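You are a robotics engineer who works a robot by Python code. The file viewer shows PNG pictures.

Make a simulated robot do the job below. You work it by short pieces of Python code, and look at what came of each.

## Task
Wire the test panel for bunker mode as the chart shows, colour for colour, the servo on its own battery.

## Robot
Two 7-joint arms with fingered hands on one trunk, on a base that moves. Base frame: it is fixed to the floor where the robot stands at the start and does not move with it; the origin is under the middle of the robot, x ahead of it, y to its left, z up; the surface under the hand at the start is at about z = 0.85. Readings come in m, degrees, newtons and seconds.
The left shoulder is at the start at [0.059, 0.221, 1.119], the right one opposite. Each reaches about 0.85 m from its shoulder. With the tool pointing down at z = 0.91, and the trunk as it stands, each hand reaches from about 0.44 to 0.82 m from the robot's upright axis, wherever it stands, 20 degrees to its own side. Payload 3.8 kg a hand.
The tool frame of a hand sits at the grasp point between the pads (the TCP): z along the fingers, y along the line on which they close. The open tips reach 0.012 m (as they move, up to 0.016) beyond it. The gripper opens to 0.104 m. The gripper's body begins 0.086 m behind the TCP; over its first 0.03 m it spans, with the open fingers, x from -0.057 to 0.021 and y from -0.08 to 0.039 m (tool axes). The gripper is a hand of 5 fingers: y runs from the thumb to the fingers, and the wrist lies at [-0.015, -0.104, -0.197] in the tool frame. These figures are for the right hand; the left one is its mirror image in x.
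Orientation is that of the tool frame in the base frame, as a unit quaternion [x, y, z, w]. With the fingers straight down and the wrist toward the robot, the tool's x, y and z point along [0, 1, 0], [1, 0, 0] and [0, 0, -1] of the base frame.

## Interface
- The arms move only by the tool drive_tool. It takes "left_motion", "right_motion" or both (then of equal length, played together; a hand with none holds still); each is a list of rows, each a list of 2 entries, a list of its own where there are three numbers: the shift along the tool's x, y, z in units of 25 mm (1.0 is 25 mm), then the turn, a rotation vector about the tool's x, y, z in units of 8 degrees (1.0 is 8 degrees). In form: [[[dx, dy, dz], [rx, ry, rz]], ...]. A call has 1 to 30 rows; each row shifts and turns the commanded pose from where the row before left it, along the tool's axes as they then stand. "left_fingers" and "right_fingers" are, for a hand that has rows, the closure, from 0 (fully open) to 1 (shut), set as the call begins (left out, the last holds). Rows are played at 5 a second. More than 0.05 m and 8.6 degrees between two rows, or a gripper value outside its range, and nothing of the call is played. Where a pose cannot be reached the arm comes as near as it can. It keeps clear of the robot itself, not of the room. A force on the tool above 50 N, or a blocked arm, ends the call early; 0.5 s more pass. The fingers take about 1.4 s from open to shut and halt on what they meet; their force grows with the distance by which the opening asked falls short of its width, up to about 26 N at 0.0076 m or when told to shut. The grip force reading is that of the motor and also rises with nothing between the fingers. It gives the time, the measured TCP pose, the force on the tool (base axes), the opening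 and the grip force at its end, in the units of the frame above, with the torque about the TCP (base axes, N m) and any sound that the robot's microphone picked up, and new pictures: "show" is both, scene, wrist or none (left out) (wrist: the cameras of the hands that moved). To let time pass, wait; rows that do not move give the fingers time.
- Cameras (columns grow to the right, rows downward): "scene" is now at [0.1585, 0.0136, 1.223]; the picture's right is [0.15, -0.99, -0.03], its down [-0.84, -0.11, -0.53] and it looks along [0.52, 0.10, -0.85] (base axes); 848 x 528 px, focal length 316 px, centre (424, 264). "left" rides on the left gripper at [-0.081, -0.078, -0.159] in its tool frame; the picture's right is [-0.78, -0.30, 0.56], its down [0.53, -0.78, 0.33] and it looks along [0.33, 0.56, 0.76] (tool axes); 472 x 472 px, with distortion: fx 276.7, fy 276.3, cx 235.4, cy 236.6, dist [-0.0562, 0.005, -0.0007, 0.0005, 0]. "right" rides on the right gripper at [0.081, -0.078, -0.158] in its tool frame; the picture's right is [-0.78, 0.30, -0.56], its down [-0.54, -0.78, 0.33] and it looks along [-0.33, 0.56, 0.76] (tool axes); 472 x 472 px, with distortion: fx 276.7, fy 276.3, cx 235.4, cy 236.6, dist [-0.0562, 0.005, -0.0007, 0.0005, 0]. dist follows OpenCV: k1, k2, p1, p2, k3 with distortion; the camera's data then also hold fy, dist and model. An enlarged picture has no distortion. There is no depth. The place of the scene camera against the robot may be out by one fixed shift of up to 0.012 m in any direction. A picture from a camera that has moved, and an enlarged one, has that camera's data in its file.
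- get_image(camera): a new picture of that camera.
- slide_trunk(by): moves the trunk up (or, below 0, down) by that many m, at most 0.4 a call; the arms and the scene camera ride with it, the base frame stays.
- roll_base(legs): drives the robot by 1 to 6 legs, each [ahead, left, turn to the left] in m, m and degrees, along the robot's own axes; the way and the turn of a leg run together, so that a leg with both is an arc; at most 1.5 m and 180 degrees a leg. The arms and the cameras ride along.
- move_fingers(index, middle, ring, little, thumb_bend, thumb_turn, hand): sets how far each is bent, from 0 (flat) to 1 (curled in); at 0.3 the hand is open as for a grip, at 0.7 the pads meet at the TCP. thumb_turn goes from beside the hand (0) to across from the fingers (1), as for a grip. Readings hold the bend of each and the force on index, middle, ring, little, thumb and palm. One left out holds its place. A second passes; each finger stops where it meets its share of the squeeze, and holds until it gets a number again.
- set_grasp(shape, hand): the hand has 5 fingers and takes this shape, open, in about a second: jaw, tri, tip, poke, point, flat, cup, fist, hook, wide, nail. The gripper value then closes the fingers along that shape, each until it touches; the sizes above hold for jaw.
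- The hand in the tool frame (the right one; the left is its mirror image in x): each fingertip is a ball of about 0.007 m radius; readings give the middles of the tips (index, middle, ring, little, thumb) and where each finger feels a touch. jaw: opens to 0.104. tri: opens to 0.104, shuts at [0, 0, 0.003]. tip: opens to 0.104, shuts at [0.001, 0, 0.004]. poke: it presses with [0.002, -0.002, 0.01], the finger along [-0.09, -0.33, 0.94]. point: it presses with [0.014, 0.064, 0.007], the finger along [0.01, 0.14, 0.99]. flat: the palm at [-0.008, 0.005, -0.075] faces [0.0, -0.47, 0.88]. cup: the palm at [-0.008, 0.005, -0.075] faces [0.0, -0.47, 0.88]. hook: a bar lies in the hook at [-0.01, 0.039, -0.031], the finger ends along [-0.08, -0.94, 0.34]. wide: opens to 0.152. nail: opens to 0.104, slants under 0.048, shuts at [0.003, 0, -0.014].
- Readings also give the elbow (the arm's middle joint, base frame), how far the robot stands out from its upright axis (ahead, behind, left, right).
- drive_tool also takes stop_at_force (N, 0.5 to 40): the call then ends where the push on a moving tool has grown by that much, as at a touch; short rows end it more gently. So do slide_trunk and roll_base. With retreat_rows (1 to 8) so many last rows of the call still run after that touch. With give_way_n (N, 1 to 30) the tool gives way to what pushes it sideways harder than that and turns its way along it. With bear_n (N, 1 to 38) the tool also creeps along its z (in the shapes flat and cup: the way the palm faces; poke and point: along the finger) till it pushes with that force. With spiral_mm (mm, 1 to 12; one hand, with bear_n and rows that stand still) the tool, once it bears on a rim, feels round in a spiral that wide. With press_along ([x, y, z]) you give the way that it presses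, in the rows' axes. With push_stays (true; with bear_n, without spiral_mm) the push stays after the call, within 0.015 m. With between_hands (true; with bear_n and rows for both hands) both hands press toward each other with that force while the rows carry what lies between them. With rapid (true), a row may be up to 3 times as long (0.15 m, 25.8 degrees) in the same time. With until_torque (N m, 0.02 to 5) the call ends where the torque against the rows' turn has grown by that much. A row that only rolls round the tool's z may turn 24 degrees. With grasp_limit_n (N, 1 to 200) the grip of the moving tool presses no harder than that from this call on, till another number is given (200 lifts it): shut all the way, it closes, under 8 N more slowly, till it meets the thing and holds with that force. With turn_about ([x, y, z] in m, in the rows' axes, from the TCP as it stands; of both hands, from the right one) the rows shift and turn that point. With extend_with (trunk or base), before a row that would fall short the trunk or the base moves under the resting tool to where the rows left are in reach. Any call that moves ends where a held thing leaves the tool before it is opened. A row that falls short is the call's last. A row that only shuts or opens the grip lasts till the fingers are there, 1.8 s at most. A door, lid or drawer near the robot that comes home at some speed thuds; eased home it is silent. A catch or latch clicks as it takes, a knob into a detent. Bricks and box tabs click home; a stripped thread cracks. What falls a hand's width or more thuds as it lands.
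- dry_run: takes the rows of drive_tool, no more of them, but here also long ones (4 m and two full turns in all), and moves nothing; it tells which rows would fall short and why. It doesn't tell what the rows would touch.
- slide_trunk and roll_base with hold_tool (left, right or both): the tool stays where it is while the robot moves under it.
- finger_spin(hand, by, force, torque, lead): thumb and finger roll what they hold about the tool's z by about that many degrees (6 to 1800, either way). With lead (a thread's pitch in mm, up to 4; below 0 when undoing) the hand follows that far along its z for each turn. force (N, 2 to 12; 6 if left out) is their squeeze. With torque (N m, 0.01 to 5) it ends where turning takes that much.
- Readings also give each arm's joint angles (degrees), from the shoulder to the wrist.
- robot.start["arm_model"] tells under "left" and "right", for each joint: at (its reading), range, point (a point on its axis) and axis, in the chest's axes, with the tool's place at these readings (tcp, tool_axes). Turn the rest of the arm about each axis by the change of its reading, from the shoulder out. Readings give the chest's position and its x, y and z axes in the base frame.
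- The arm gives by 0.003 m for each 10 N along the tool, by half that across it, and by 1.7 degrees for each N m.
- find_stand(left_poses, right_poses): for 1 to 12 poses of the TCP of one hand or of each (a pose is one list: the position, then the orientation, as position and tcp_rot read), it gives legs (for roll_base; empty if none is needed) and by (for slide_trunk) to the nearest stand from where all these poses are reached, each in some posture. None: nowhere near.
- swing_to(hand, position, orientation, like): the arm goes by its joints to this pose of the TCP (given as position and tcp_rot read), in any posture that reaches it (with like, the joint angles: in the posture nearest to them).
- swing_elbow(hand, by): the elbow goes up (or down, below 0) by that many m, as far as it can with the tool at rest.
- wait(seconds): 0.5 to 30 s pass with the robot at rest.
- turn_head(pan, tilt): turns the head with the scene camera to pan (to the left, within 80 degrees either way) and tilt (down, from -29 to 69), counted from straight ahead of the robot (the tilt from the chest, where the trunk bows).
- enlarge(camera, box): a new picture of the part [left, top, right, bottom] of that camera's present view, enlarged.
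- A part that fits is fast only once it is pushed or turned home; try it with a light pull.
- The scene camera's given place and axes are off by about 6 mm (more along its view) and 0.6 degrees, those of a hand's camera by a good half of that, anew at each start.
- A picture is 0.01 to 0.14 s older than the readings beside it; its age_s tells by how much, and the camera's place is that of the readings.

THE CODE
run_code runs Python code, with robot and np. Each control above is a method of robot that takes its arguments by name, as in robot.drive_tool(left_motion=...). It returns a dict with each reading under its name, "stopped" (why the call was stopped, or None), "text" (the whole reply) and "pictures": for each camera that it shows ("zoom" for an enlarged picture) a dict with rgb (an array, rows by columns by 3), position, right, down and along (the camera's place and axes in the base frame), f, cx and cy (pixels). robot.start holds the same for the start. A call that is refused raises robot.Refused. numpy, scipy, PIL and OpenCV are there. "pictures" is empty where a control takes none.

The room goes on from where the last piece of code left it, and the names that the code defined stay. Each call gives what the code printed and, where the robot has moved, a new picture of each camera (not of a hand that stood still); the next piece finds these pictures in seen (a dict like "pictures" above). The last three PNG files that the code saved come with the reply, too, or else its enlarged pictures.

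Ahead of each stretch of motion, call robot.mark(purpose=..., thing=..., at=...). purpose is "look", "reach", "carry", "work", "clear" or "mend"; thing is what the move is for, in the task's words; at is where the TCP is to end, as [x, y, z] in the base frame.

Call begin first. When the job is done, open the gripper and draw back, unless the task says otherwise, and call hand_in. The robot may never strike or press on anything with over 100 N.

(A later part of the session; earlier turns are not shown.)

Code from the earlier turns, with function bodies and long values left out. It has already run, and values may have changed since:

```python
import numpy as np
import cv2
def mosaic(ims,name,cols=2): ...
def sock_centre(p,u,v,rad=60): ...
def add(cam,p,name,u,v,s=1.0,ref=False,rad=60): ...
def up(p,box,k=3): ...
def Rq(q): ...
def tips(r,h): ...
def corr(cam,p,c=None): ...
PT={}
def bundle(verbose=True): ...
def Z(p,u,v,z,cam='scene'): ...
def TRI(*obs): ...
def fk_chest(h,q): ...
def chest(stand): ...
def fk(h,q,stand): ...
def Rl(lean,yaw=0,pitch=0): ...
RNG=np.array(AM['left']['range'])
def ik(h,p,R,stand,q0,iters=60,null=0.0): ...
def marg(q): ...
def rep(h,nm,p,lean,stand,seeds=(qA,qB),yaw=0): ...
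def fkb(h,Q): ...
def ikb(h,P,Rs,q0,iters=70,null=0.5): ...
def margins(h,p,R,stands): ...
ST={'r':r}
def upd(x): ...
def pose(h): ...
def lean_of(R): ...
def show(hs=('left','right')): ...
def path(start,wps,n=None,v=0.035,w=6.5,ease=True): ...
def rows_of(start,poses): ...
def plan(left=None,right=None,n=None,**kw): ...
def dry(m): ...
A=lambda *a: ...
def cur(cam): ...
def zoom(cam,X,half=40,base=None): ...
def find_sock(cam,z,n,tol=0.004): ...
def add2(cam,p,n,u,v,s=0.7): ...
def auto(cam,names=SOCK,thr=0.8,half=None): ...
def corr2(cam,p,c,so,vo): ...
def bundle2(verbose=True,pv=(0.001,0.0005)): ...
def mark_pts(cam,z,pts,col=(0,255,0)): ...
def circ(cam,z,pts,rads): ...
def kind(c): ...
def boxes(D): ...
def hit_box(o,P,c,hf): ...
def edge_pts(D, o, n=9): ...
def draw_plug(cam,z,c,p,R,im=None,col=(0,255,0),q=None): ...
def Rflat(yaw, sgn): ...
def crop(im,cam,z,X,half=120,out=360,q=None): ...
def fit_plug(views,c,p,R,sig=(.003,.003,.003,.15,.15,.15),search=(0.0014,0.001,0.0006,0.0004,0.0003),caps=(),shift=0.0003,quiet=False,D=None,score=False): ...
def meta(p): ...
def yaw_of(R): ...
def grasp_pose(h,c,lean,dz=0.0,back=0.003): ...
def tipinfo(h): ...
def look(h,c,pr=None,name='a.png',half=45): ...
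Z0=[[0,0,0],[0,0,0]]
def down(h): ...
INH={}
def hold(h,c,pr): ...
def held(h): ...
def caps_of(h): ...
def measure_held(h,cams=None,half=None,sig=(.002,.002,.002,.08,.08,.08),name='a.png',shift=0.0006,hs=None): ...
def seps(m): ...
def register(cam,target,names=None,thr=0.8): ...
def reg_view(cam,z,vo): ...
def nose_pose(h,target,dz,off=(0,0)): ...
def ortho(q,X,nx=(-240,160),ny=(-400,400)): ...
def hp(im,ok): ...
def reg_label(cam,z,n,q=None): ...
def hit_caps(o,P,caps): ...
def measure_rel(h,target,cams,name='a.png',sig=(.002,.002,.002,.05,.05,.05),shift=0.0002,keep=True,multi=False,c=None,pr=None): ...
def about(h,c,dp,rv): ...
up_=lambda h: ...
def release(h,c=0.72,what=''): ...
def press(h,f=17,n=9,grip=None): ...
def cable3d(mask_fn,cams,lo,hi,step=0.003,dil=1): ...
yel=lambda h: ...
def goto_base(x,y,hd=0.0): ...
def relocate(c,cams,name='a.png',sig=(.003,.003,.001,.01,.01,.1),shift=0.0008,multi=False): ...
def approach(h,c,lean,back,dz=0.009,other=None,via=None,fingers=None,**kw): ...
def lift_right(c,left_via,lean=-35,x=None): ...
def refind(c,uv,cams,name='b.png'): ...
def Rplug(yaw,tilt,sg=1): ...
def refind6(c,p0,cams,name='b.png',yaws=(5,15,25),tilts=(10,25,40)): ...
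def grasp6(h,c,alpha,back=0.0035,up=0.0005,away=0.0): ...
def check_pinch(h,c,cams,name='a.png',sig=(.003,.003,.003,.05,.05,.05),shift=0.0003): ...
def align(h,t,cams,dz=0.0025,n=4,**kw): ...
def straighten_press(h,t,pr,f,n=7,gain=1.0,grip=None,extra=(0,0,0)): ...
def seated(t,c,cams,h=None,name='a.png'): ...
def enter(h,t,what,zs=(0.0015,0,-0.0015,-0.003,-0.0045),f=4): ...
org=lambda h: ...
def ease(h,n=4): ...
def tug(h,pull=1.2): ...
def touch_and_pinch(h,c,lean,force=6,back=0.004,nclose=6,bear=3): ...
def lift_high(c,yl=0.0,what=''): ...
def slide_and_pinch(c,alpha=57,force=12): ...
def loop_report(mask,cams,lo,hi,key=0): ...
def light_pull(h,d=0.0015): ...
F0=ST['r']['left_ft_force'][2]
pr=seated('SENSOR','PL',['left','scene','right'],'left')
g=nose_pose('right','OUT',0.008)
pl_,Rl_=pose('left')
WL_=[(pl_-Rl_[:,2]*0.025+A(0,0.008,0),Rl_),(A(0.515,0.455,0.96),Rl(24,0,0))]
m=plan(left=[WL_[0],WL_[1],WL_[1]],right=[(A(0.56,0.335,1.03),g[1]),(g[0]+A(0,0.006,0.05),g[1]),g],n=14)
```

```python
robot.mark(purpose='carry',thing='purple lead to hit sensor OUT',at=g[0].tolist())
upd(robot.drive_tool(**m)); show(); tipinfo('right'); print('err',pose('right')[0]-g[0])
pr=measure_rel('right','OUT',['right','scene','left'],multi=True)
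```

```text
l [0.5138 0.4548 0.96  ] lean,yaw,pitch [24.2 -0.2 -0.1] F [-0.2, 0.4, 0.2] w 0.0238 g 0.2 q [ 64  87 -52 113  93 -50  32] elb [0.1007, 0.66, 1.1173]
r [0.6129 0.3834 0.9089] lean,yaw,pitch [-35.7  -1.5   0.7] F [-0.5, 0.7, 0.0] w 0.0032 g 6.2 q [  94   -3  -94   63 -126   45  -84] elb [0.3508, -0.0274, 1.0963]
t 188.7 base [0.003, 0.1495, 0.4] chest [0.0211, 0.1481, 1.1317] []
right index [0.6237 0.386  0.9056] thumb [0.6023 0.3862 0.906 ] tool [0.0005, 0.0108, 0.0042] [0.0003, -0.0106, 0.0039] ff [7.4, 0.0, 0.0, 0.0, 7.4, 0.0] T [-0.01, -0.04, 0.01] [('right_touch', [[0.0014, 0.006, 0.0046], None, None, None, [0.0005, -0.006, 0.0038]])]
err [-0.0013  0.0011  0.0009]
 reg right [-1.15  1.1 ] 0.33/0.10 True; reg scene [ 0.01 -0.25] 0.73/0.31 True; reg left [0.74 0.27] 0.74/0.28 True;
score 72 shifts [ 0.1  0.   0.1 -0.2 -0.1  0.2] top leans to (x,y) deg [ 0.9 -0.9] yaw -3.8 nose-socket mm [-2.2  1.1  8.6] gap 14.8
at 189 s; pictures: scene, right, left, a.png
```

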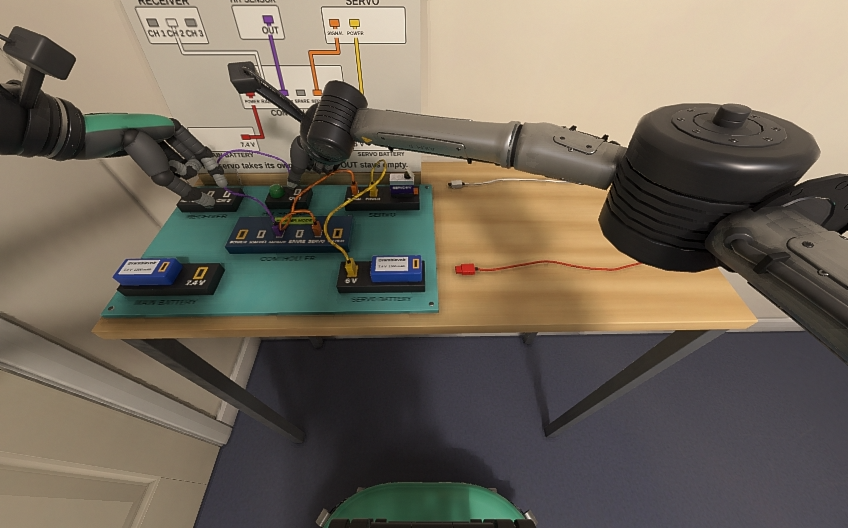

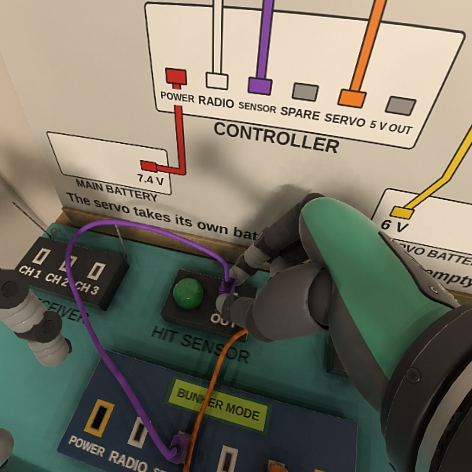

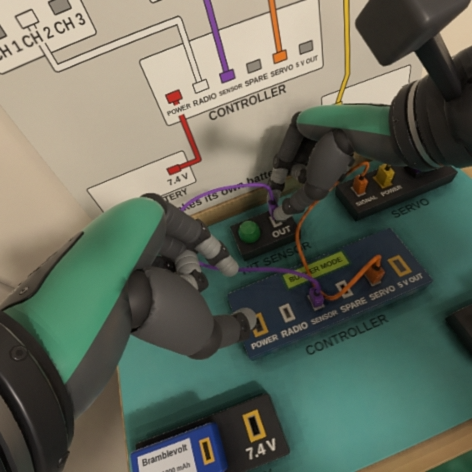

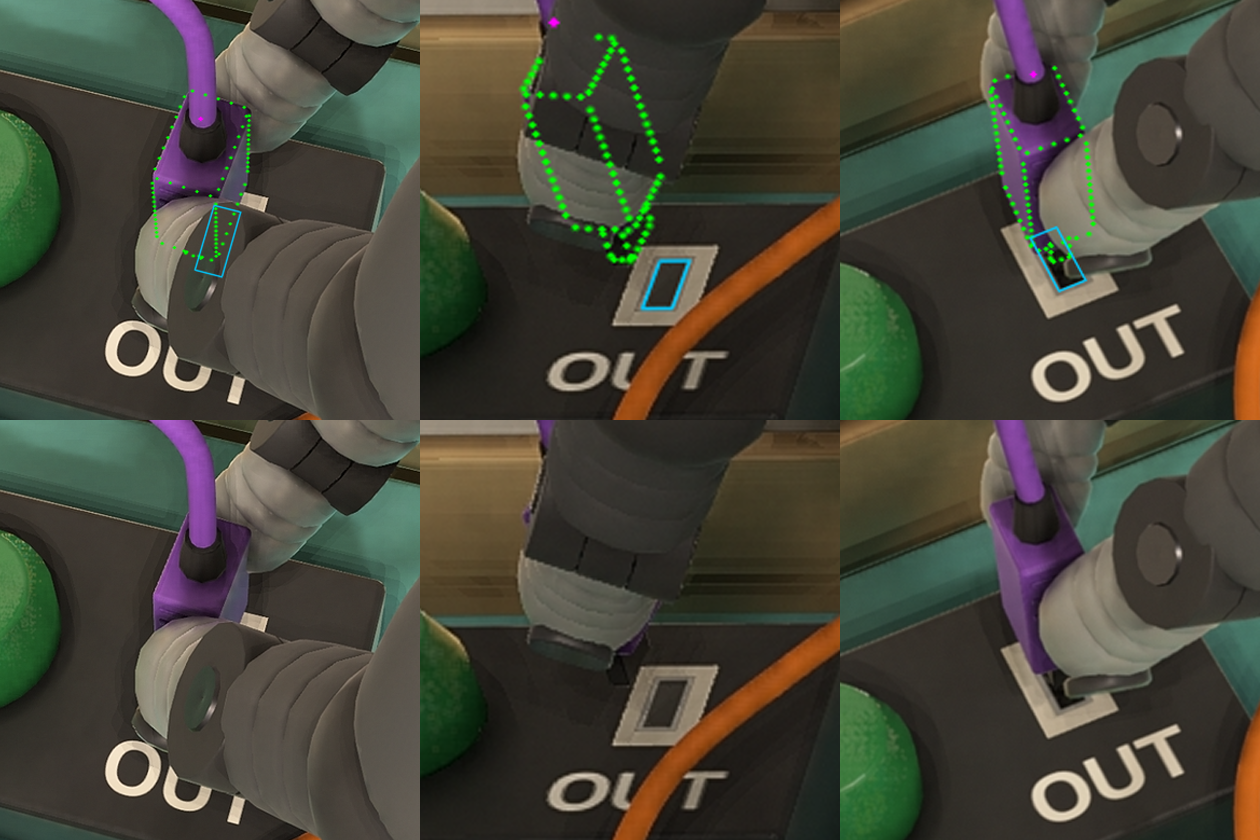

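```python
pr=align('right','OUT',['right','scene','left'],dz=0.0028,n=4,right_fingers=1.0,grasp_limit_n=14); tipinfo('right')
```

```text
[-34.7   2.4  -0.2]
r [0.6148 0.382  0.9024] lean,yaw,pitch [-34.5   2.5  -0. ] F [-0.6, 0.2, 0.2] w 0.0033 g 6.4 q [  93   -3  -94   61 -123   42  -92] elb [0.3466, -0.028, 1.0907]
t 189.9 base [0.003, 0.1495, 0.4] chest [0.0211, 0.1481, 1.1317] []
err [-0.0003 -0.0007 -0.0008]
 reg right [0.98 0.77] 0.37/0.16 True; reg scene [ 0.   -0.12] 0.70/0.29 True; reg left [0.87 0.27] 0.71/0.25 True;
score 80 shifts [ 0.   0.   0.1 -0.  -0.1  0.1] top leans to (x,y) deg [-0.4  0.7] yaw 0.7 nose-socket mm [ 0.4 -0.1  1.3] gap 7.5
right index [0.6255 0.3853 0.8992] thumb [0.6041 0.384  0.8994] tool [0.0005, 0.0108, 0.0042] [0.0003, -0.0106, 0.0039] ff [7.5, 0.0, 0.0, 0.0, 7.4, 0.0] T [0.02, -0.01, 0.0] [('right_touch', [[0.001, 0.0073, 0.0047], None, None, None, [0.0005, -0.0057, 0.0043]])]
at 190 s; pictures: scene, right, a.png
```

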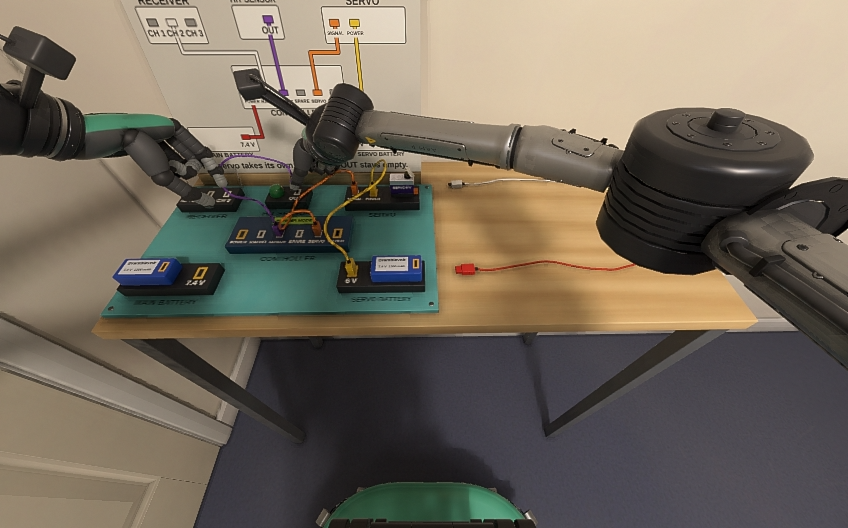

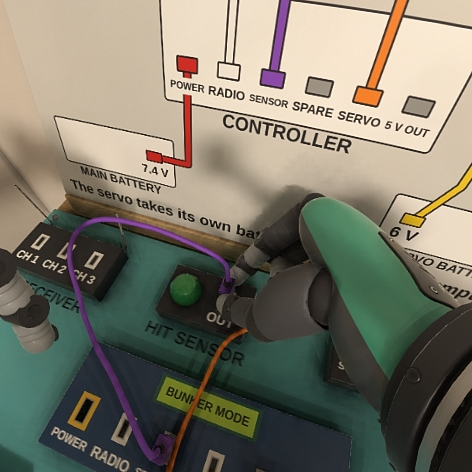

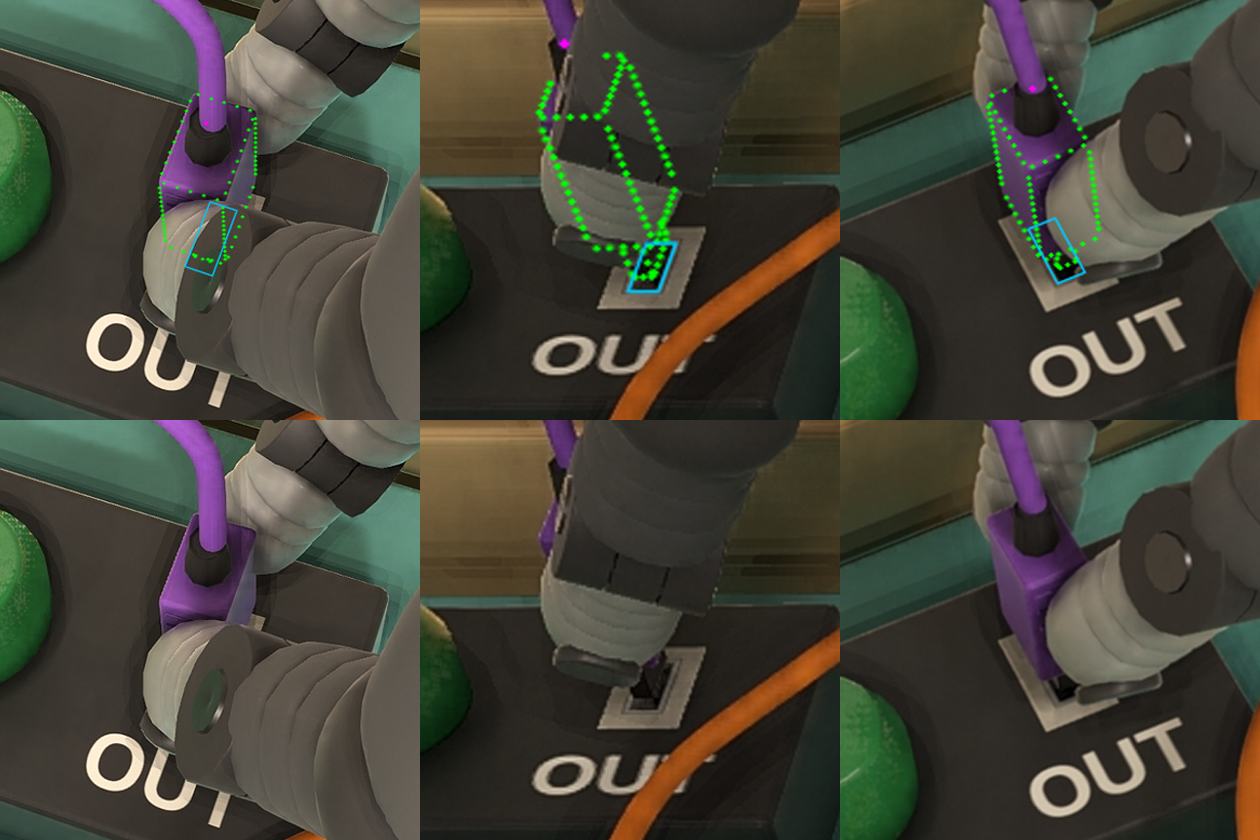

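```python
enter('right','OUT','purple plug into OUT',zs=(0.0005,-0.001,-0.0025,-0.004,-0.005))
pr=measure_rel('right','OUT',['right','scene','left'],multi=True)
```

```text
STOPPED: stopped in row 5 (right hand): the force on the tool changed by as much as was asked; the commanded pose now lies on the row's line, as far along as the tool got
r [0.6152 0.3816 0.8999] lean,yaw,pitch [-35.1   2.   -0.1] F [-0.1, 0.0, 1.7] w 0.0032 g 12.1 q [  93   -3  -94   61 -123   41  -91] elb [0.3465, -0.0292, 1.0879]
t 191.6 base [0.003, 0.1495, 0.4] chest [0.0209, 0.148, 1.1317] []
right index [0.6259 0.3848 0.8968] thumb [0.6045 0.3837 0.8969] tool [0.0005, 0.0108, 0.0042] [0.0003, -0.0106, 0.0039] ff [14.9, 0.1, 0.1, 0.1, 15.0, 0.0] T [0.0, 0.03, 0.05] [('right_touch', [[0.0013, 0.0069, 0.0048], None, None, None, [-0.0004, -0.0056, 0.0042]])]
moved [ 0.0004 -0.0004 -0.0025]
 reg right [-1.27  0.97] 0.35/0.15 True; reg scene [ 0.   -0.12] 0.66/0.24 True; reg left [0.87 0.15] 0.70/0.26 True;
score 68 shifts [ 0.  -0.   0.1 -0.1 -0.1  0.1] top leans to (x,y) deg [-0.  -0.1] yaw 1.4 nose-socket mm [ 0.9 -0.1 -0.6] gap 5.6
at 192 s; pictures: scene, a.png
```

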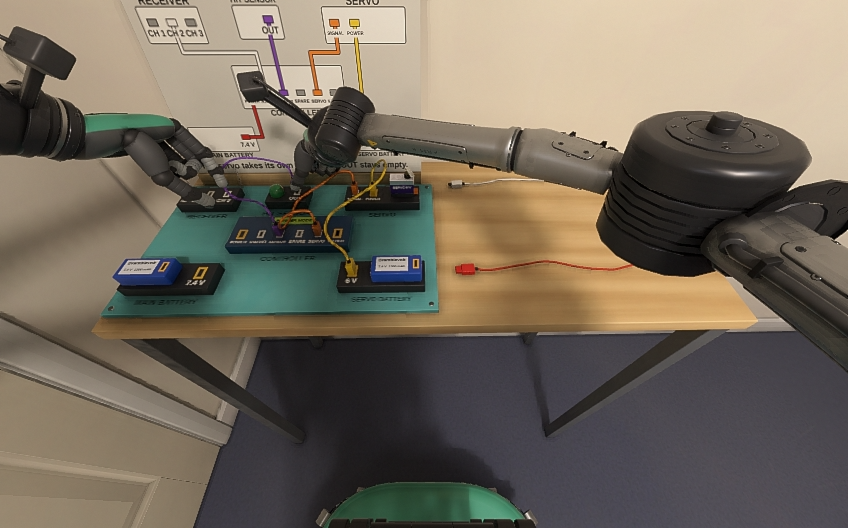

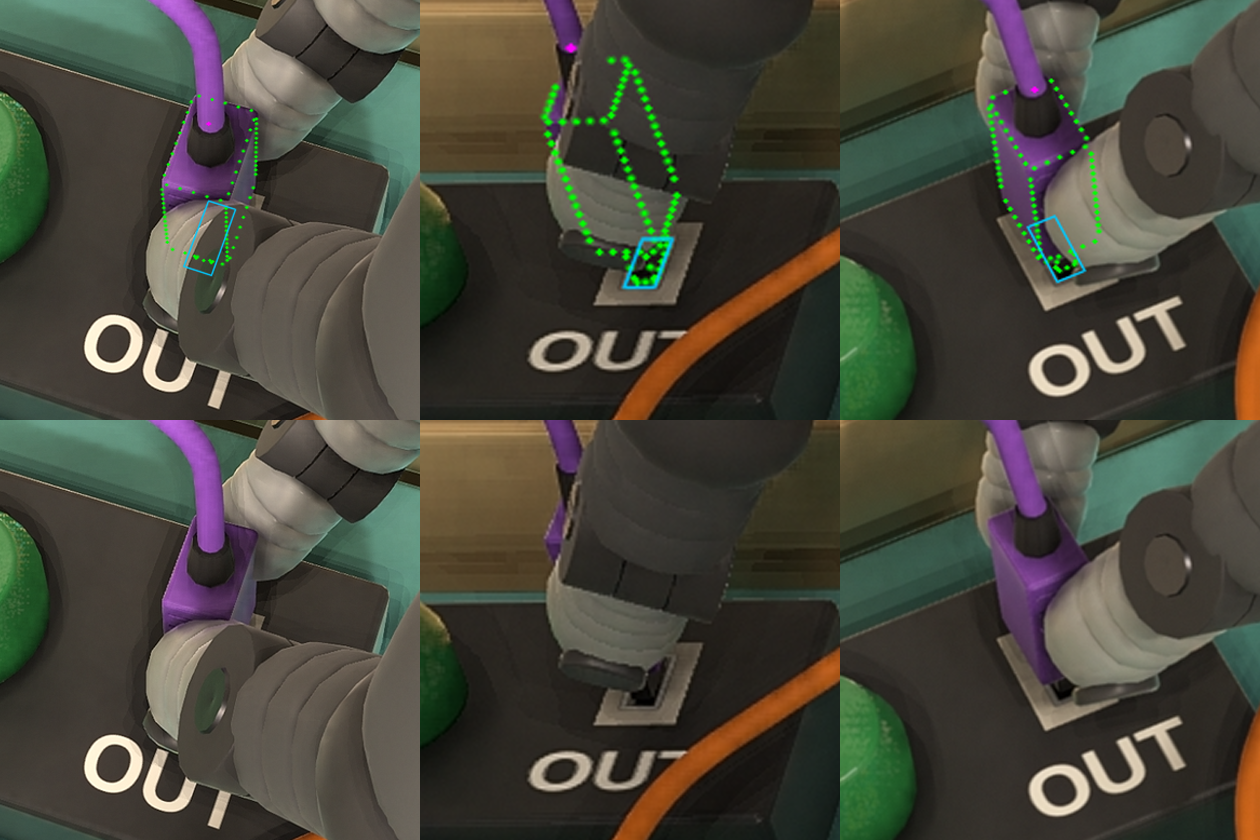

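```python
straighten_press('right','OUT',pr,12,n=8,extra=(-0.0002,0,0))
pr=measure_rel('right','OUT',['right','scene','left'],multi=True)
```

```text
r [0.6149 0.3822 0.8914] lean,yaw,pitch [-35.2   1.    0.1] F [-1.3, -2.0, 8.9] w 0.003 g 13.7 q [  92   -3  -94   61 -125   41  -89] elb [0.3489, -0.028, 1.0886]
t 193.4 base [0.003, 0.1495, 0.4] chest [0.0198, 0.1486, 1.1303] ['heard: snap']
right index [0.626  0.3865 0.8883] thumb [0.6039 0.3837 0.8882] tool [0.0016, 0.0112, 0.0049] [-0.0004, -0.011, 0.0036] ff [16.6, 0.0, 0.0, 0.0, 17.9, 0.0] T [0.03, 0.02, -0.01] [('right_touch', [[0.0024, 0.0069, 0.0053], None, None, None, [0.0006, -0.0062, 0.004]])]
moved [-0.0003  0.0006 -0.0085] heard snap
 reg right [-1.75  0.08] 0.28/0.11 True; reg scene [ 0.01 -0.25] 0.56/0.20 True; reg left [-0.03  1.12] 0.63/0.26 True;
score 68 shifts [ 0.   0.   0.   0.  -0.1 -0. ] top leans to (x,y) deg [-1.1  0.1] yaw 3.5 nose-socket mm [ 0.5 -0.  -6. ] gap 0.2
at 194 s; pictures: scene, right, a.png
```

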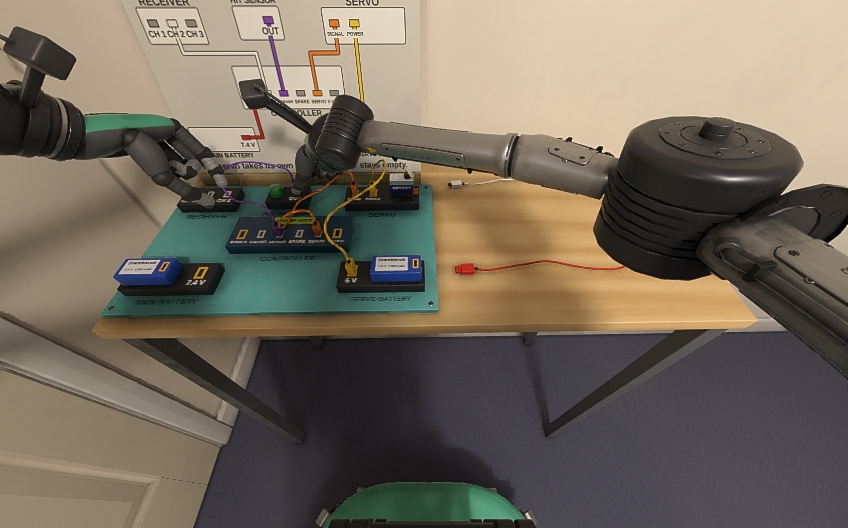

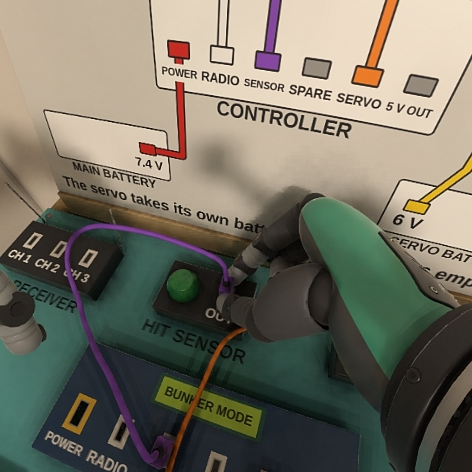

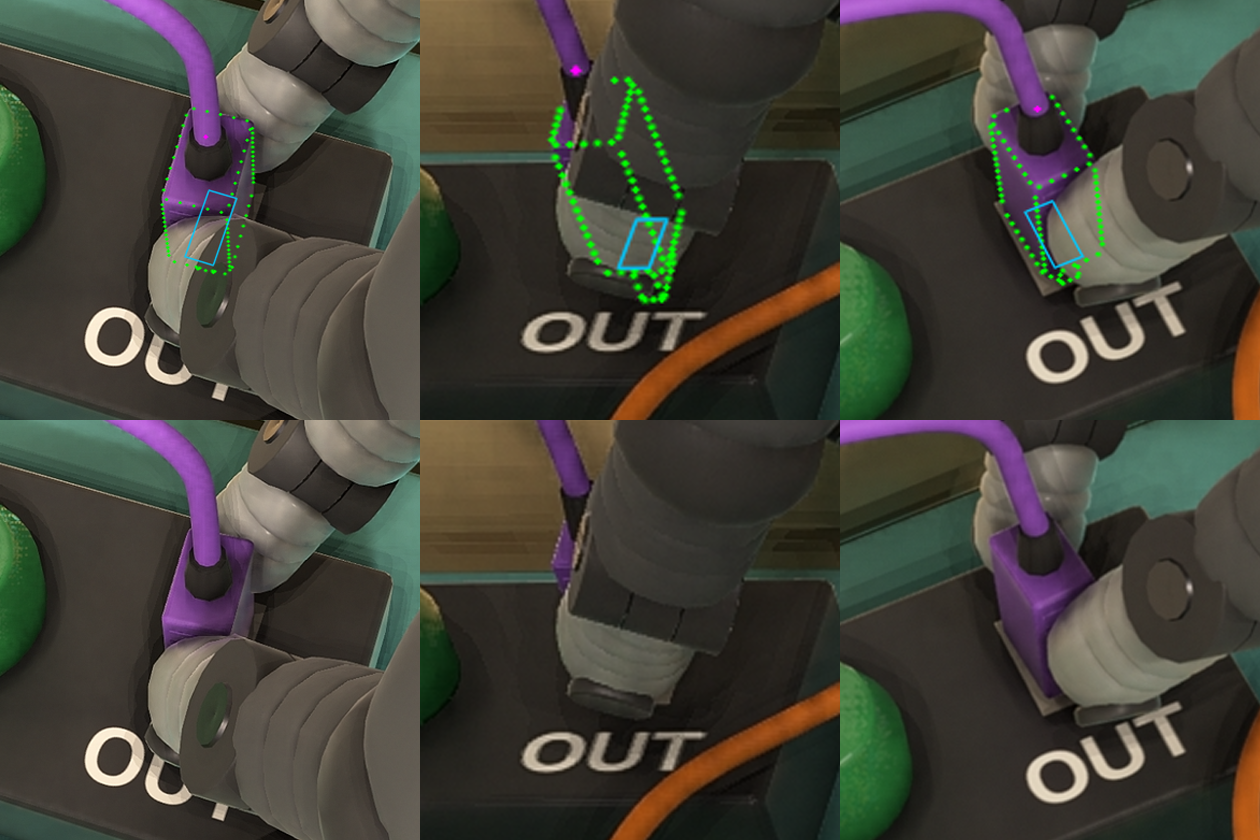

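```python
ease('right')
F0=ST['r']['right_ft_force'][2]
light_pull('right',float(np.clip((F0+1.5)/2600,0.001,0.0018)))
pr=seated('OUT','PR',['right','scene','left'],'right')
```

```text
ease F [-0.5, -2.1, 1.4] [-0.45, -1.37, 5.49] moved [-0.0018 -0.0014  0.0009] heard None
pull 1.1 mm F [-0.1, 1.0, -0.8] [0.82, -0.09, 0.2] moved [0.0014 0.0013 0.0023] heard None
 reg right [-0.53  1.24] 0.29/0.12 True; reg scene [ 0.01 -0.25] 0.55/0.18 True; reg left [0.12 0.38] 0.64/0.27 True;
score 55 shifts [ 0.1 -0.  -0.   0.  -0.1  0. ] top leans to (x,y) deg [-1.  -0.6] yaw 2.9 nose-socket mm [ 0.3  0.  -6.4] gap -0.2
at 195 s; pictures: scene, a.png
```

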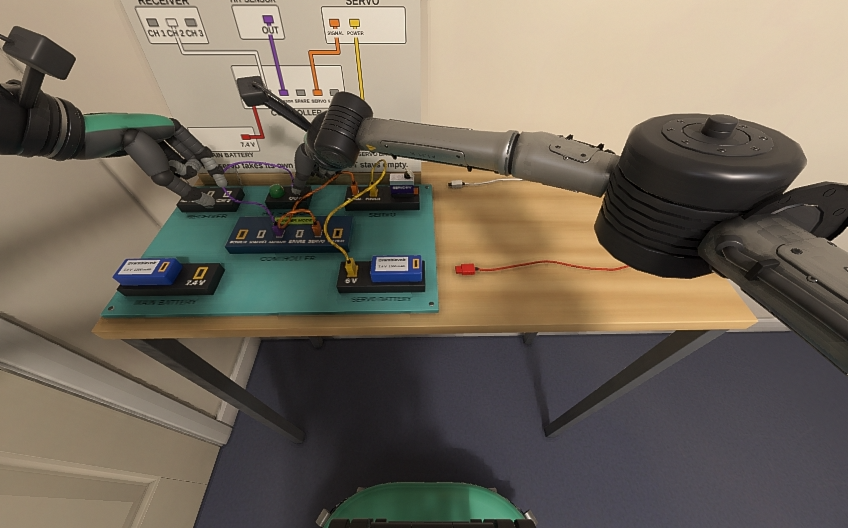

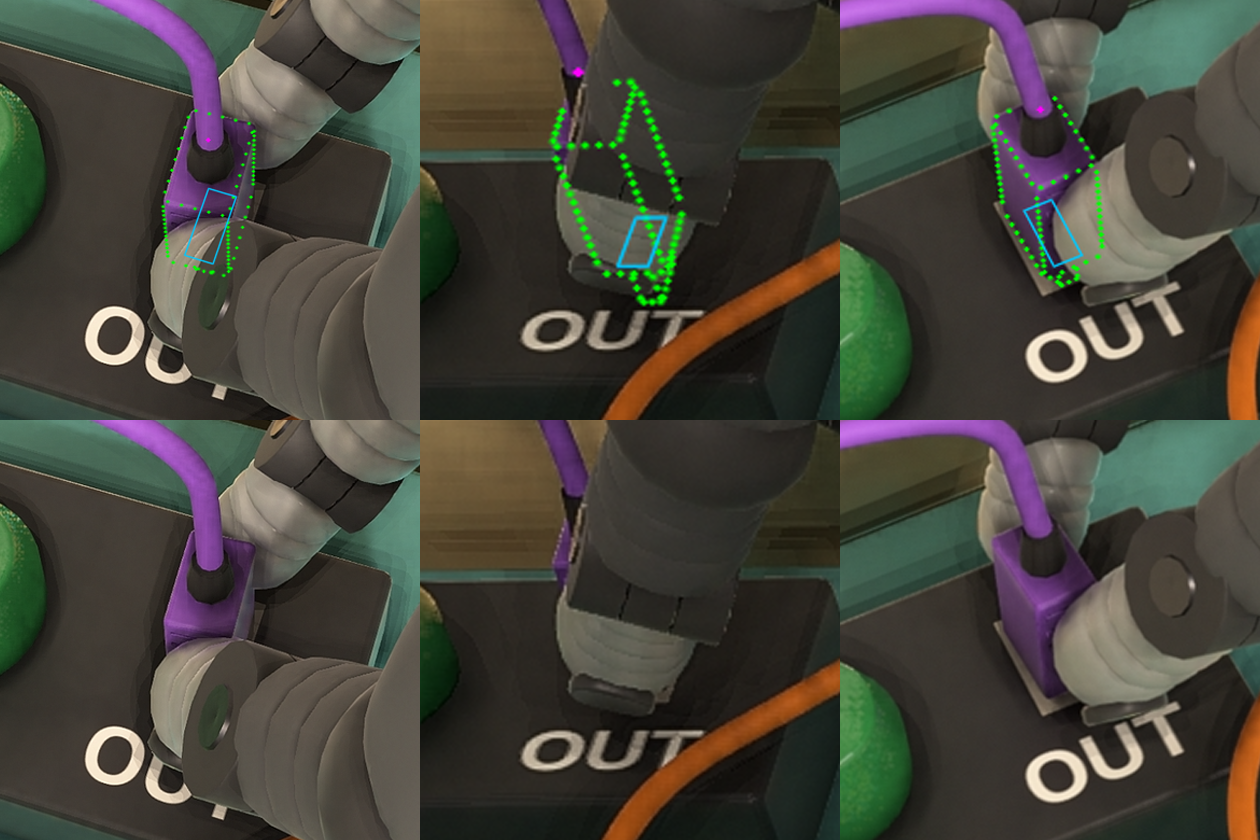

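```python
p,R=pose('right')
zl=zoom('left',p+A(0.015,-0.03,0.02),60); zs=zoom('scene',p+A(0.015,-0.03,0.02),44); za=zoom('right',PT['CH2']+A(0.01,-0.01,0.02),70); zb=zoom('scene',PT['CH2']+A(0.01,-0.01,0.02),44)
mosaic([zl,za],'a.png',2); mosaic([zs,zb],'b.png',1)
print(ST['r']['right_finger bends'] if 'right_finger bends' in ST['r'] else [k for k in ST['r'] if k.startswith('right')])
```

```text
['right_position', 'right_tcp_rot', 'right_ft_force', 'right_mean force', 'right_ft_torque', 'right_gripper_width', 'right_finger_force', 'right_shape', 'right_bend', 'right_finger forces', 'right_fingertips', 'right_touch', 'right_joint angles', 'right_elbow', "right joints allow a turn about the tool's z of"]
at 195 s; pictures: a.png, b.png
```

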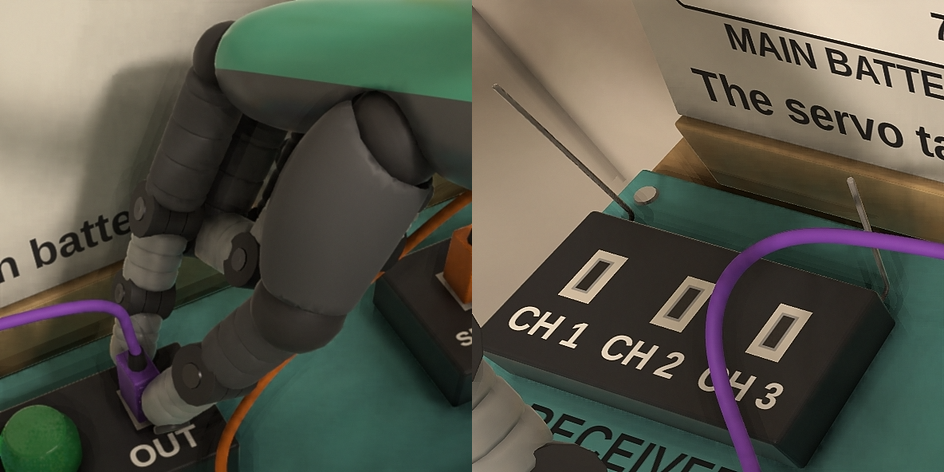

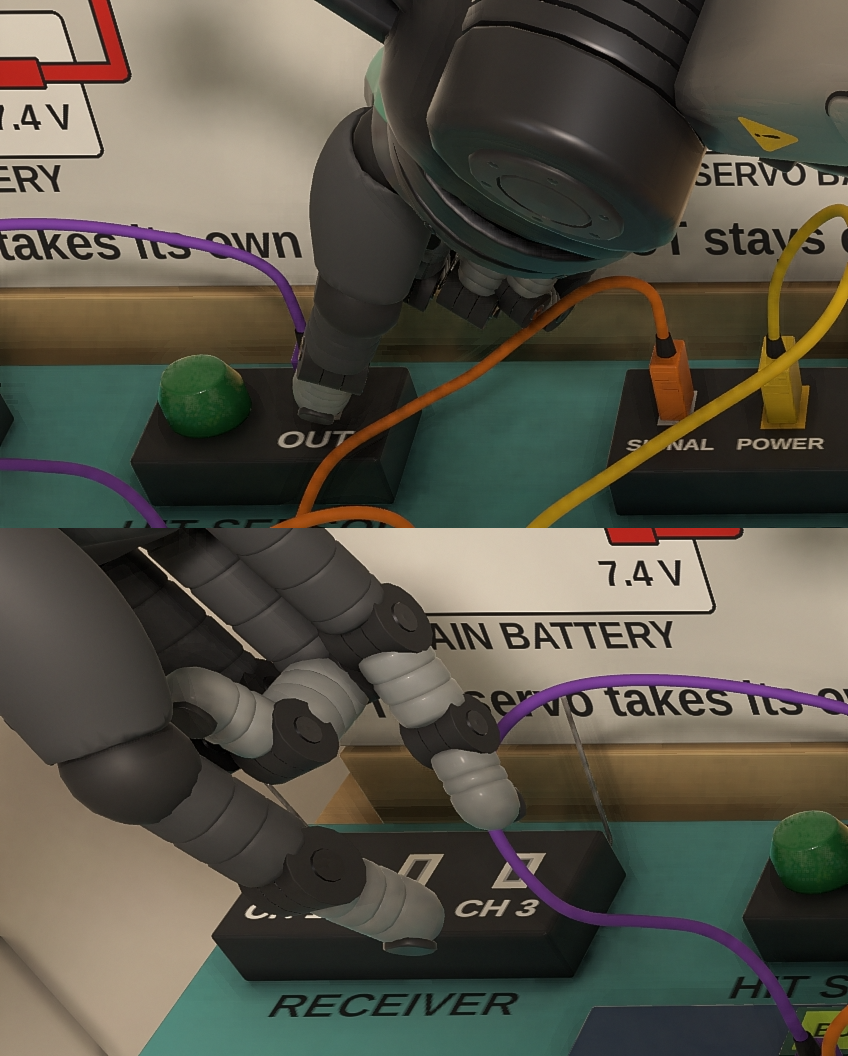

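```python
top,e1=TRI(('right',za,851-472,179),('scene',zb,565,697-528)),None
bot=TRI(('right',za,887-472,292),('scene',zb,612,845-528))
print(top,bot)
AER=np.linspace(np.array(bot[0] if isinstance(bot,tuple) else bot),np.array(top[0] if isinstance(top,tuple) else top),12)
V=AER-PT['CH2']+PT['OUT']
mosaic([cv2.resize(mark_pts('left',zl,V),None,fx=1.8,fy=1.8),mark_pts('scene',zs,V)],'a.png',2)
print(ST['r']['right_bend'],ST['r']['right_fingertips'])
```

```text
(array([0.6329, 0.4879, 0.9195]), [0.0005574514353216387, 0.0005574514353214552]) (array([0.6315, 0.4967, 0.8681]), [0.0005689545271846407, 0.0005689545271846317])
[0.65, 1.0, 1.0, 1.0, 0.69, 1.0] [[0.0004, 0.0112, 0.0047], [-0.0086, -0.0022, -0.0592], [-0.0245, -0.0034, -0.0659], [-0.0369, -0.0047, -0.0714], [-0.0011, -0.0119, 0.0045]]
at 195 s; pictures: a.png
```

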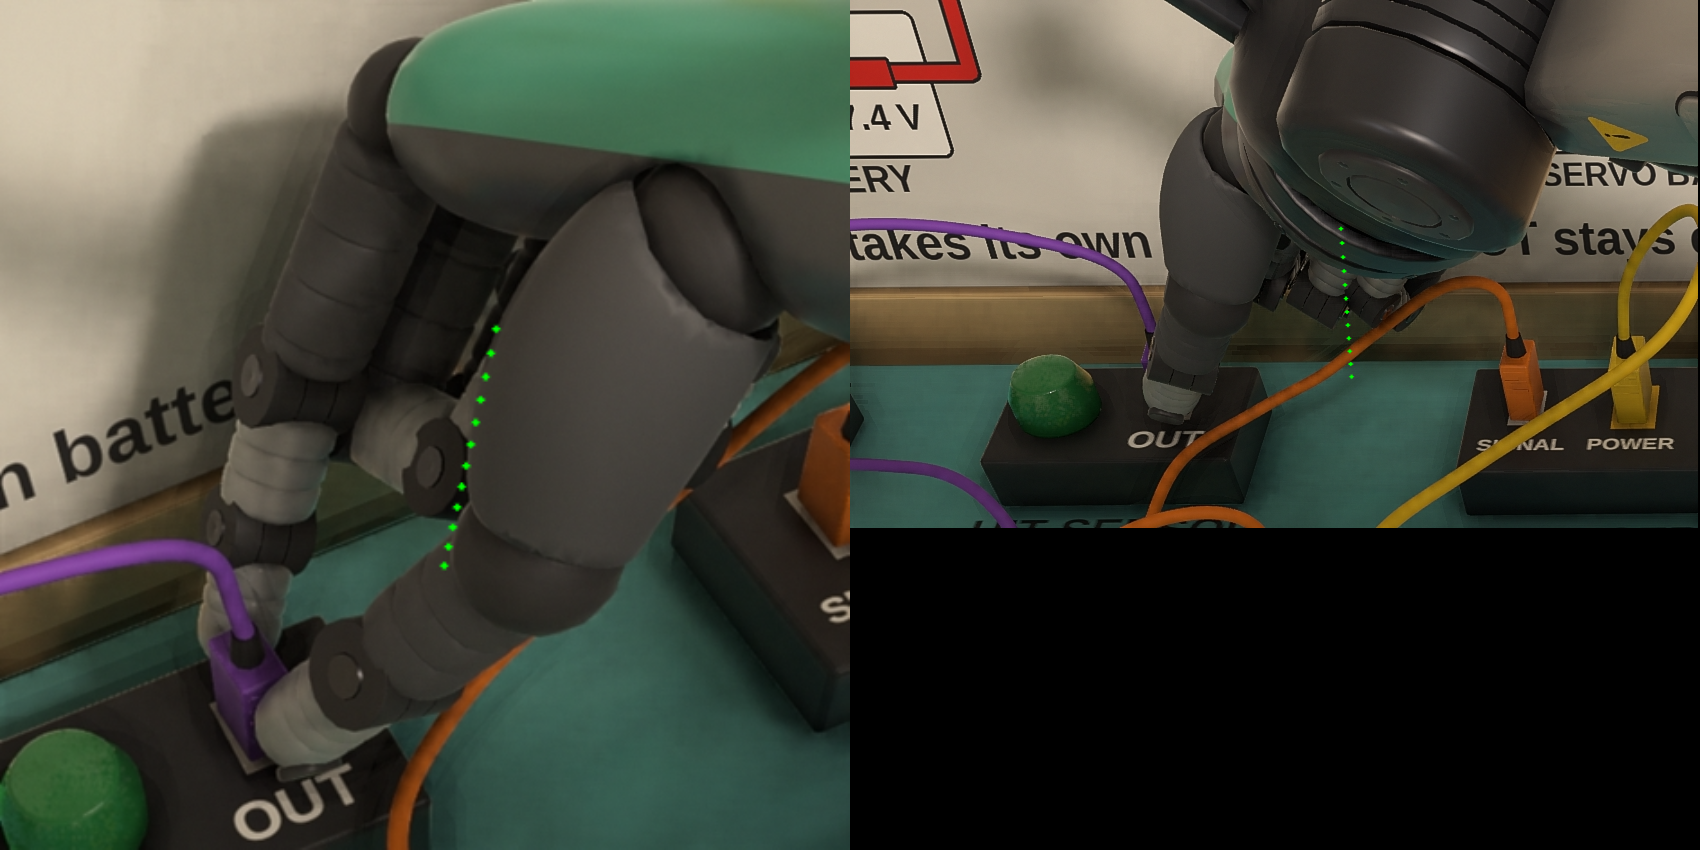

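```python
print([ (k,v) for k,v in ST['r'].items() if 'stand' in k])
stands=[(x,y,h) for h in (0,) for x in (-0.04,0.0,0.04,0.07) for y in (0.0,0.04,0.08,0.12,0.15,0.18,0.21)]
def tab(h,p,R,nm):
    M=margins(h,p,R,stands).reshape(4,7); print(nm); print(np.round(M).astype(int))
tab('right',(0.704,-0.225,0.86),Rl(56,5),'R pick')
tab('left',(0.671,0.09,0.868),Rl(-40,6),'L pick')
tab('right',(0.509,0.414,0.892),Rl(-34,1),'R RADIO')
tab('left',(0.607,0.542,0.893),Rl(-5,1),'L CH2')
print(RNG)
```

```text
[('stands out', [0.658, 0.339, 0.576, 0.305])]
Traceback (most recent call last):
  File "code113", line 5, in <module>
    tab('right',(0.704,-0.225,0.86),Rl(56,5),'R pick')
    ~~~^^^^^^^^^^^^^^^^^^^^^^^^^^^^^^^^^^^^^^^^^^^^^^^
  File "code113", line 4, in tab
    M=margins(h,p,R,stands).reshape(4,7); print(nm); print(np.round(M).astype(int))
      ~~~~~~~^^^^^^^^^^^^^^
  File "code14", line 29, in margins
    CA=[chest(s) for s in stands]
        ~~~~~^^^
  File "code12", line 15, in chest
    x,y,hd,dz=stand; Rz=Rot.from_euler('z',hd,degrees=True).as_matrix()
    ^^^^^^^^^
ValueError: not enough values to unpack (expected 4, got 3)
at 195 s; pictures: none, as the robot has not moved
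```

```python
stands=[(x,y,0,0) for x in (-0.04,0.0,0.04,0.07) for y in (0.0,0.04,0.08,0.12,0.15,0.18,0.21)]
tab('right',(0.704,-0.225,0.86),Rl(56,5),'R pick')
tab('left',(0.671,0.09,0.868),Rl(-40,6),'L pick')
tab('right',(0.509,0.414,0.892),Rl(-34,1),'R RADIO')
tab('left',(0.607,0.542,0.893),Rl(-5,1),'L CH2')
tab('left',(0.607,0.542,0.893),Rl(20,1),'L CH2 20')
print(RNG)
```

```text
R pick
[[23 23 23 22 22 22 22]
 [23 22 22 21 19 18 17]
 [22 21 20 17 16 14 13]
 [21 20 18 15 13 11 10]]
L pick
[[-5 -1 -1 -1 -1 -1 -1]
 [23 14 -1 -1 -1 -1 -1]
 [21 20 13 -1 -1 -1 -1]
 [20 19 16  7 -1 -1 -1]]
R RADIO
[[-1 -1  3 12 18 24 30]
 [-1 -1  6 14 20 26 29]
 [-1 -1  7 15 20 26 26]
 [-1 -1  7 14 20 25 24]]
L CH2
[[35 45 52 52 51 50 48]
 [49 56 55 53 51 49 47]
 [60 56 50 45 42 39 37]
 [56 49 43 38 35 32 30]]
L CH2 20
[[-1 21 34 44 50 54 56]
 [24 38 49 56 58 58 54]
 [40 51 59 57 52 48 44]
 [48 56 57 50 45 41 37]]
[[ -66.  170.]
 [ -23.  147.]
 [-147.  147.]
 [   2.  144.]
 [-164.  164.]
 [-115.  115.]
 [-172.  172.]]
at 195 s; pictures: none, as the robot has not moved
```

```python
light_pull('right',0.0011)
if not ST['r'].get('heard'):
    release('right',0.74,'purple plug in OUT')
pr=seated('OUT','PR',['right','scene','left'],'right' if 'right' in INH else None)
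pur=lambda h:(h[...,0]>128)&(h[...,0]<150)&(h[...,1]>110)&(h[...,2]>50)
loop_report(pur,['left','scene','right'],(0.49,0.37,0.875),(0.65,0.53,0.99))
```

```text
pull 1.1 mm F [-0.6, 1.9, -0.8] [0.13, 1.59, -0.81] moved [ 0.     -0.0003  0.0002] heard None
r [0.6136 0.3813 0.895 ] lean,yaw,pitch [-34.9   1.    0.2] F [0.5, -0.5, 0.4] w 0.0301 g 0.0 q [  93   -3  -94   62 -125   42  -89] elb [0.3456, -0.026, 1.0903]
t 197.7 base [0.003, 0.1495, 0.4] chest [0.0198, 0.1486, 1.1302] []
 reg right [-0.89  0.6 ] 0.21/0.11 True; reg scene [ 0.   -0.12] 0.44/0.14 True; reg left [0.12 0.38] 0.40/0.15 True;
score 96 shifts [ 0.1 -0.   0.1 -0.  -0.2  0.2] top leans to (x,y) deg [ 0.8 -0.6] yaw 3.1 nose-socket mm [-0.6 -0.1 -5.6] gap 0.6
[[0.508, 0.392, 0.891], [0.506, 0.39, 0.899], [0.51, 0.39, 0.915], [0.514, 0.394, 0.927], [0.514, 0.392, 0.878], [0.516, 0.39, 0.891], [0.52, 0.4, 0.925], [0.549, 0.451, 0.911], [0.556, 0.462, 0.907], [0.562, 0.47, 0.905], [0.568, 0.478, 0.903], [0.572, 0.482, 0.9], [0.606, 0.465, 0.942], [0.616, 0.404, 0.929], [0.621, 0.408, 0.922]]
at 198 s; pictures: scene, right, a.png
```

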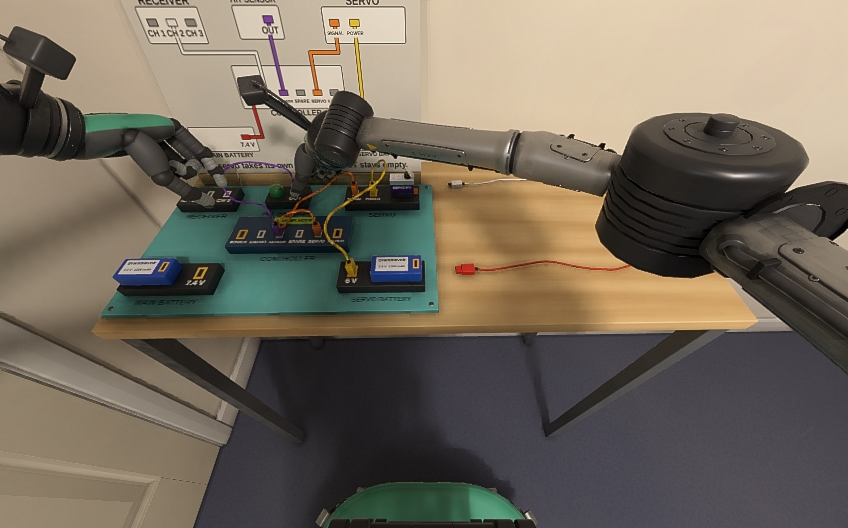

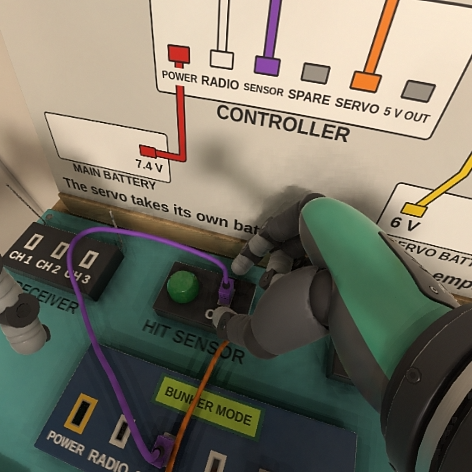

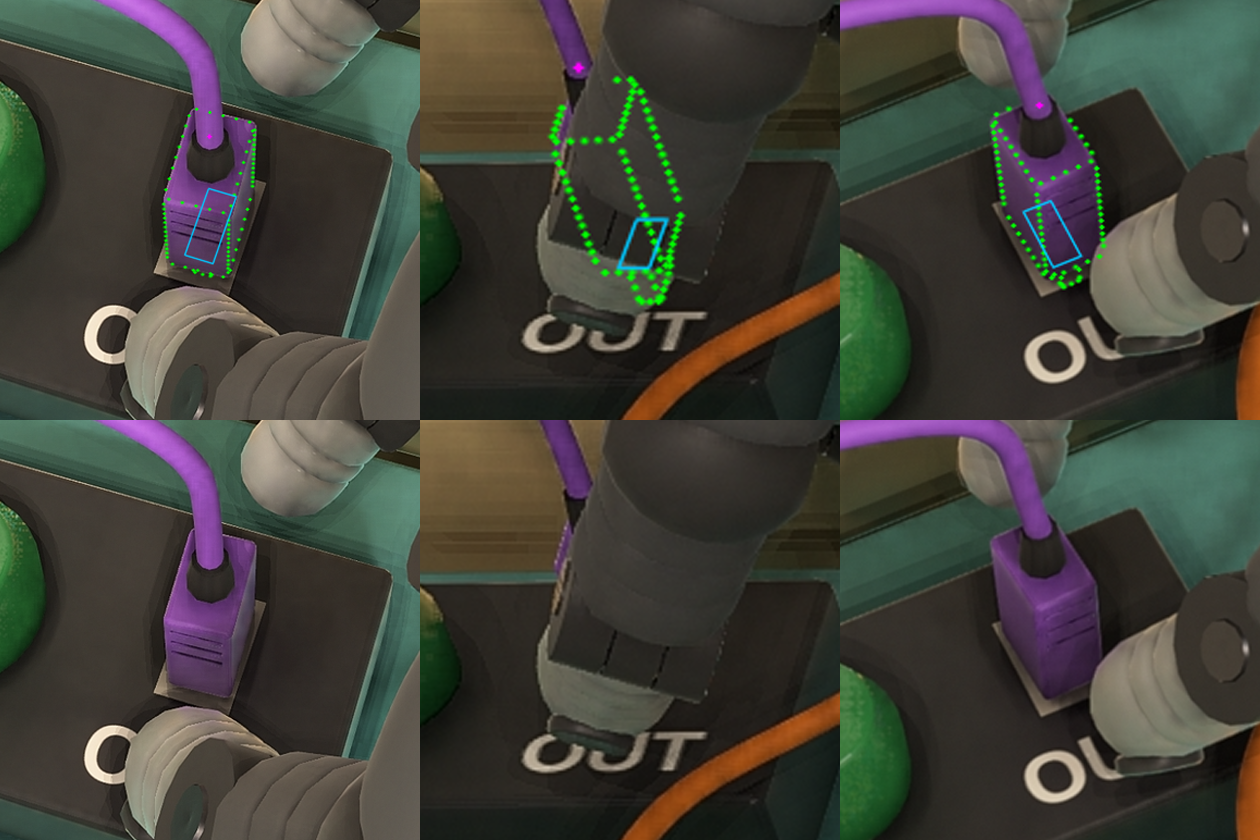

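```python
pr_,Rr=pose('right'); pl_,Rl_=pose('left')
m=plan(right=[(pr_-Rr[:,2]*0.03+A(-0.002,0,0.006),Rr),(A(0.595,0.33,1.0),Rl(-32,1)),(A(0.59,0.22,1.045),Rl(-18,2)),(A(0.64,-0.07,1.0),Rl(32,5))],
       left=[(pl_+A(-0.005,0,0.03),Rl_),(A(0.52,0.44,1.045),Rl(12,0)),(A(0.57,0.29,1.045),Rl(-12,3))])
d=dry(m); print(seps(m))
if 'every row' in d['text']:
    robot.mark(purpose='reach',thing='white lead',at=[0.70,-0.20,0.91])
    upd(robot.drive_tool(**m)); show()
    for t,c in (('OUT','PR'),): pr=seated(t,c,['scene','left'])
    goto_base(0.04,0.04)
```

```text
18 rows: every row is in reach
left fingertips at the last pose, as now bent (base frame): [[0.591, 0.291, 1.04], [0.567, 0.288, 1.093], [0.563, 0.302, 1.105], [0.56, 0.312, 1.113], [0.548, 0.289, 1.043]]
right fingertips at the last pose, as now bent (base frame): [[0.661, -0.069, 0.996], [0.635, -0.052, 1.043], [0.632, -0.061, 1.06], [0.632, -0.067, 1.071], [0.618, -0.072, 0.996]]
[0.142 0.146 0.146 0.146 0.155 0.173 0.197 0.221 0.242 0.262 0.28  0.297 0.313 0.328 0.342 0.355 0.365 0.369]
l [0.5709 0.2887 1.0447] lean,yaw,pitch [-12.2   3.1   0.2] F [0.1, -0.7, 0.1] w 0.0238 g 0.0 q [  93   35  -64  101   49 -104   50] elb [0.31, 0.5184, 1.112]
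r [ 0.6396 -0.0692  0.9998] lean,yaw,pitch [31.7  4.8 -0.1] F [-0.3, -0.3, -0.3] w 0.0301 g 0.1 q [ 118   37 -106   91 -123   80 -138] elb [0.3002, -0.2248, 1.1956]
t 201.9 base [0.003, 0.1495, 0.4] chest [0.0201, 0.1483, 1.1319] []
 reg scene [ 0.   -0.12] 0.60/0.23 True; reg left [0.95 2.02] 0.60/0.21 True;
score 90 shifts [-0.   0.   0.1 -0.1] top leans to (x,y) deg [ 0.8 -0.7] yaw 2.2 nose-socket mm [-0.4 -0.2 -6. ] gap 0.2
l [0.6072 0.1759 1.0453] lean,yaw,pitch [-12.3   3.    0.3] F [-0.5, -1.1, 0.3] w 0.0238 g 0.1 q [  93   35  -63  101   49 -104   50] elb [0.3518, 0.4081, 1.111]
r [ 0.677  -0.1809  0.9996] lean,yaw,pitch [31.6  4.9 -0. ] F [0.6, -1.0, -0.4] w 0.0301 g 0.1 q [ 118   37 -106   91 -123   80 -138] elb [0.3357, -0.3336, 1.1933]
t 203.5 base [0.0381, 0.0382, 0.1] chest [0.0563, 0.0385, 1.1325] []
at 204 s; pictures: scene, right, left, a.png
```

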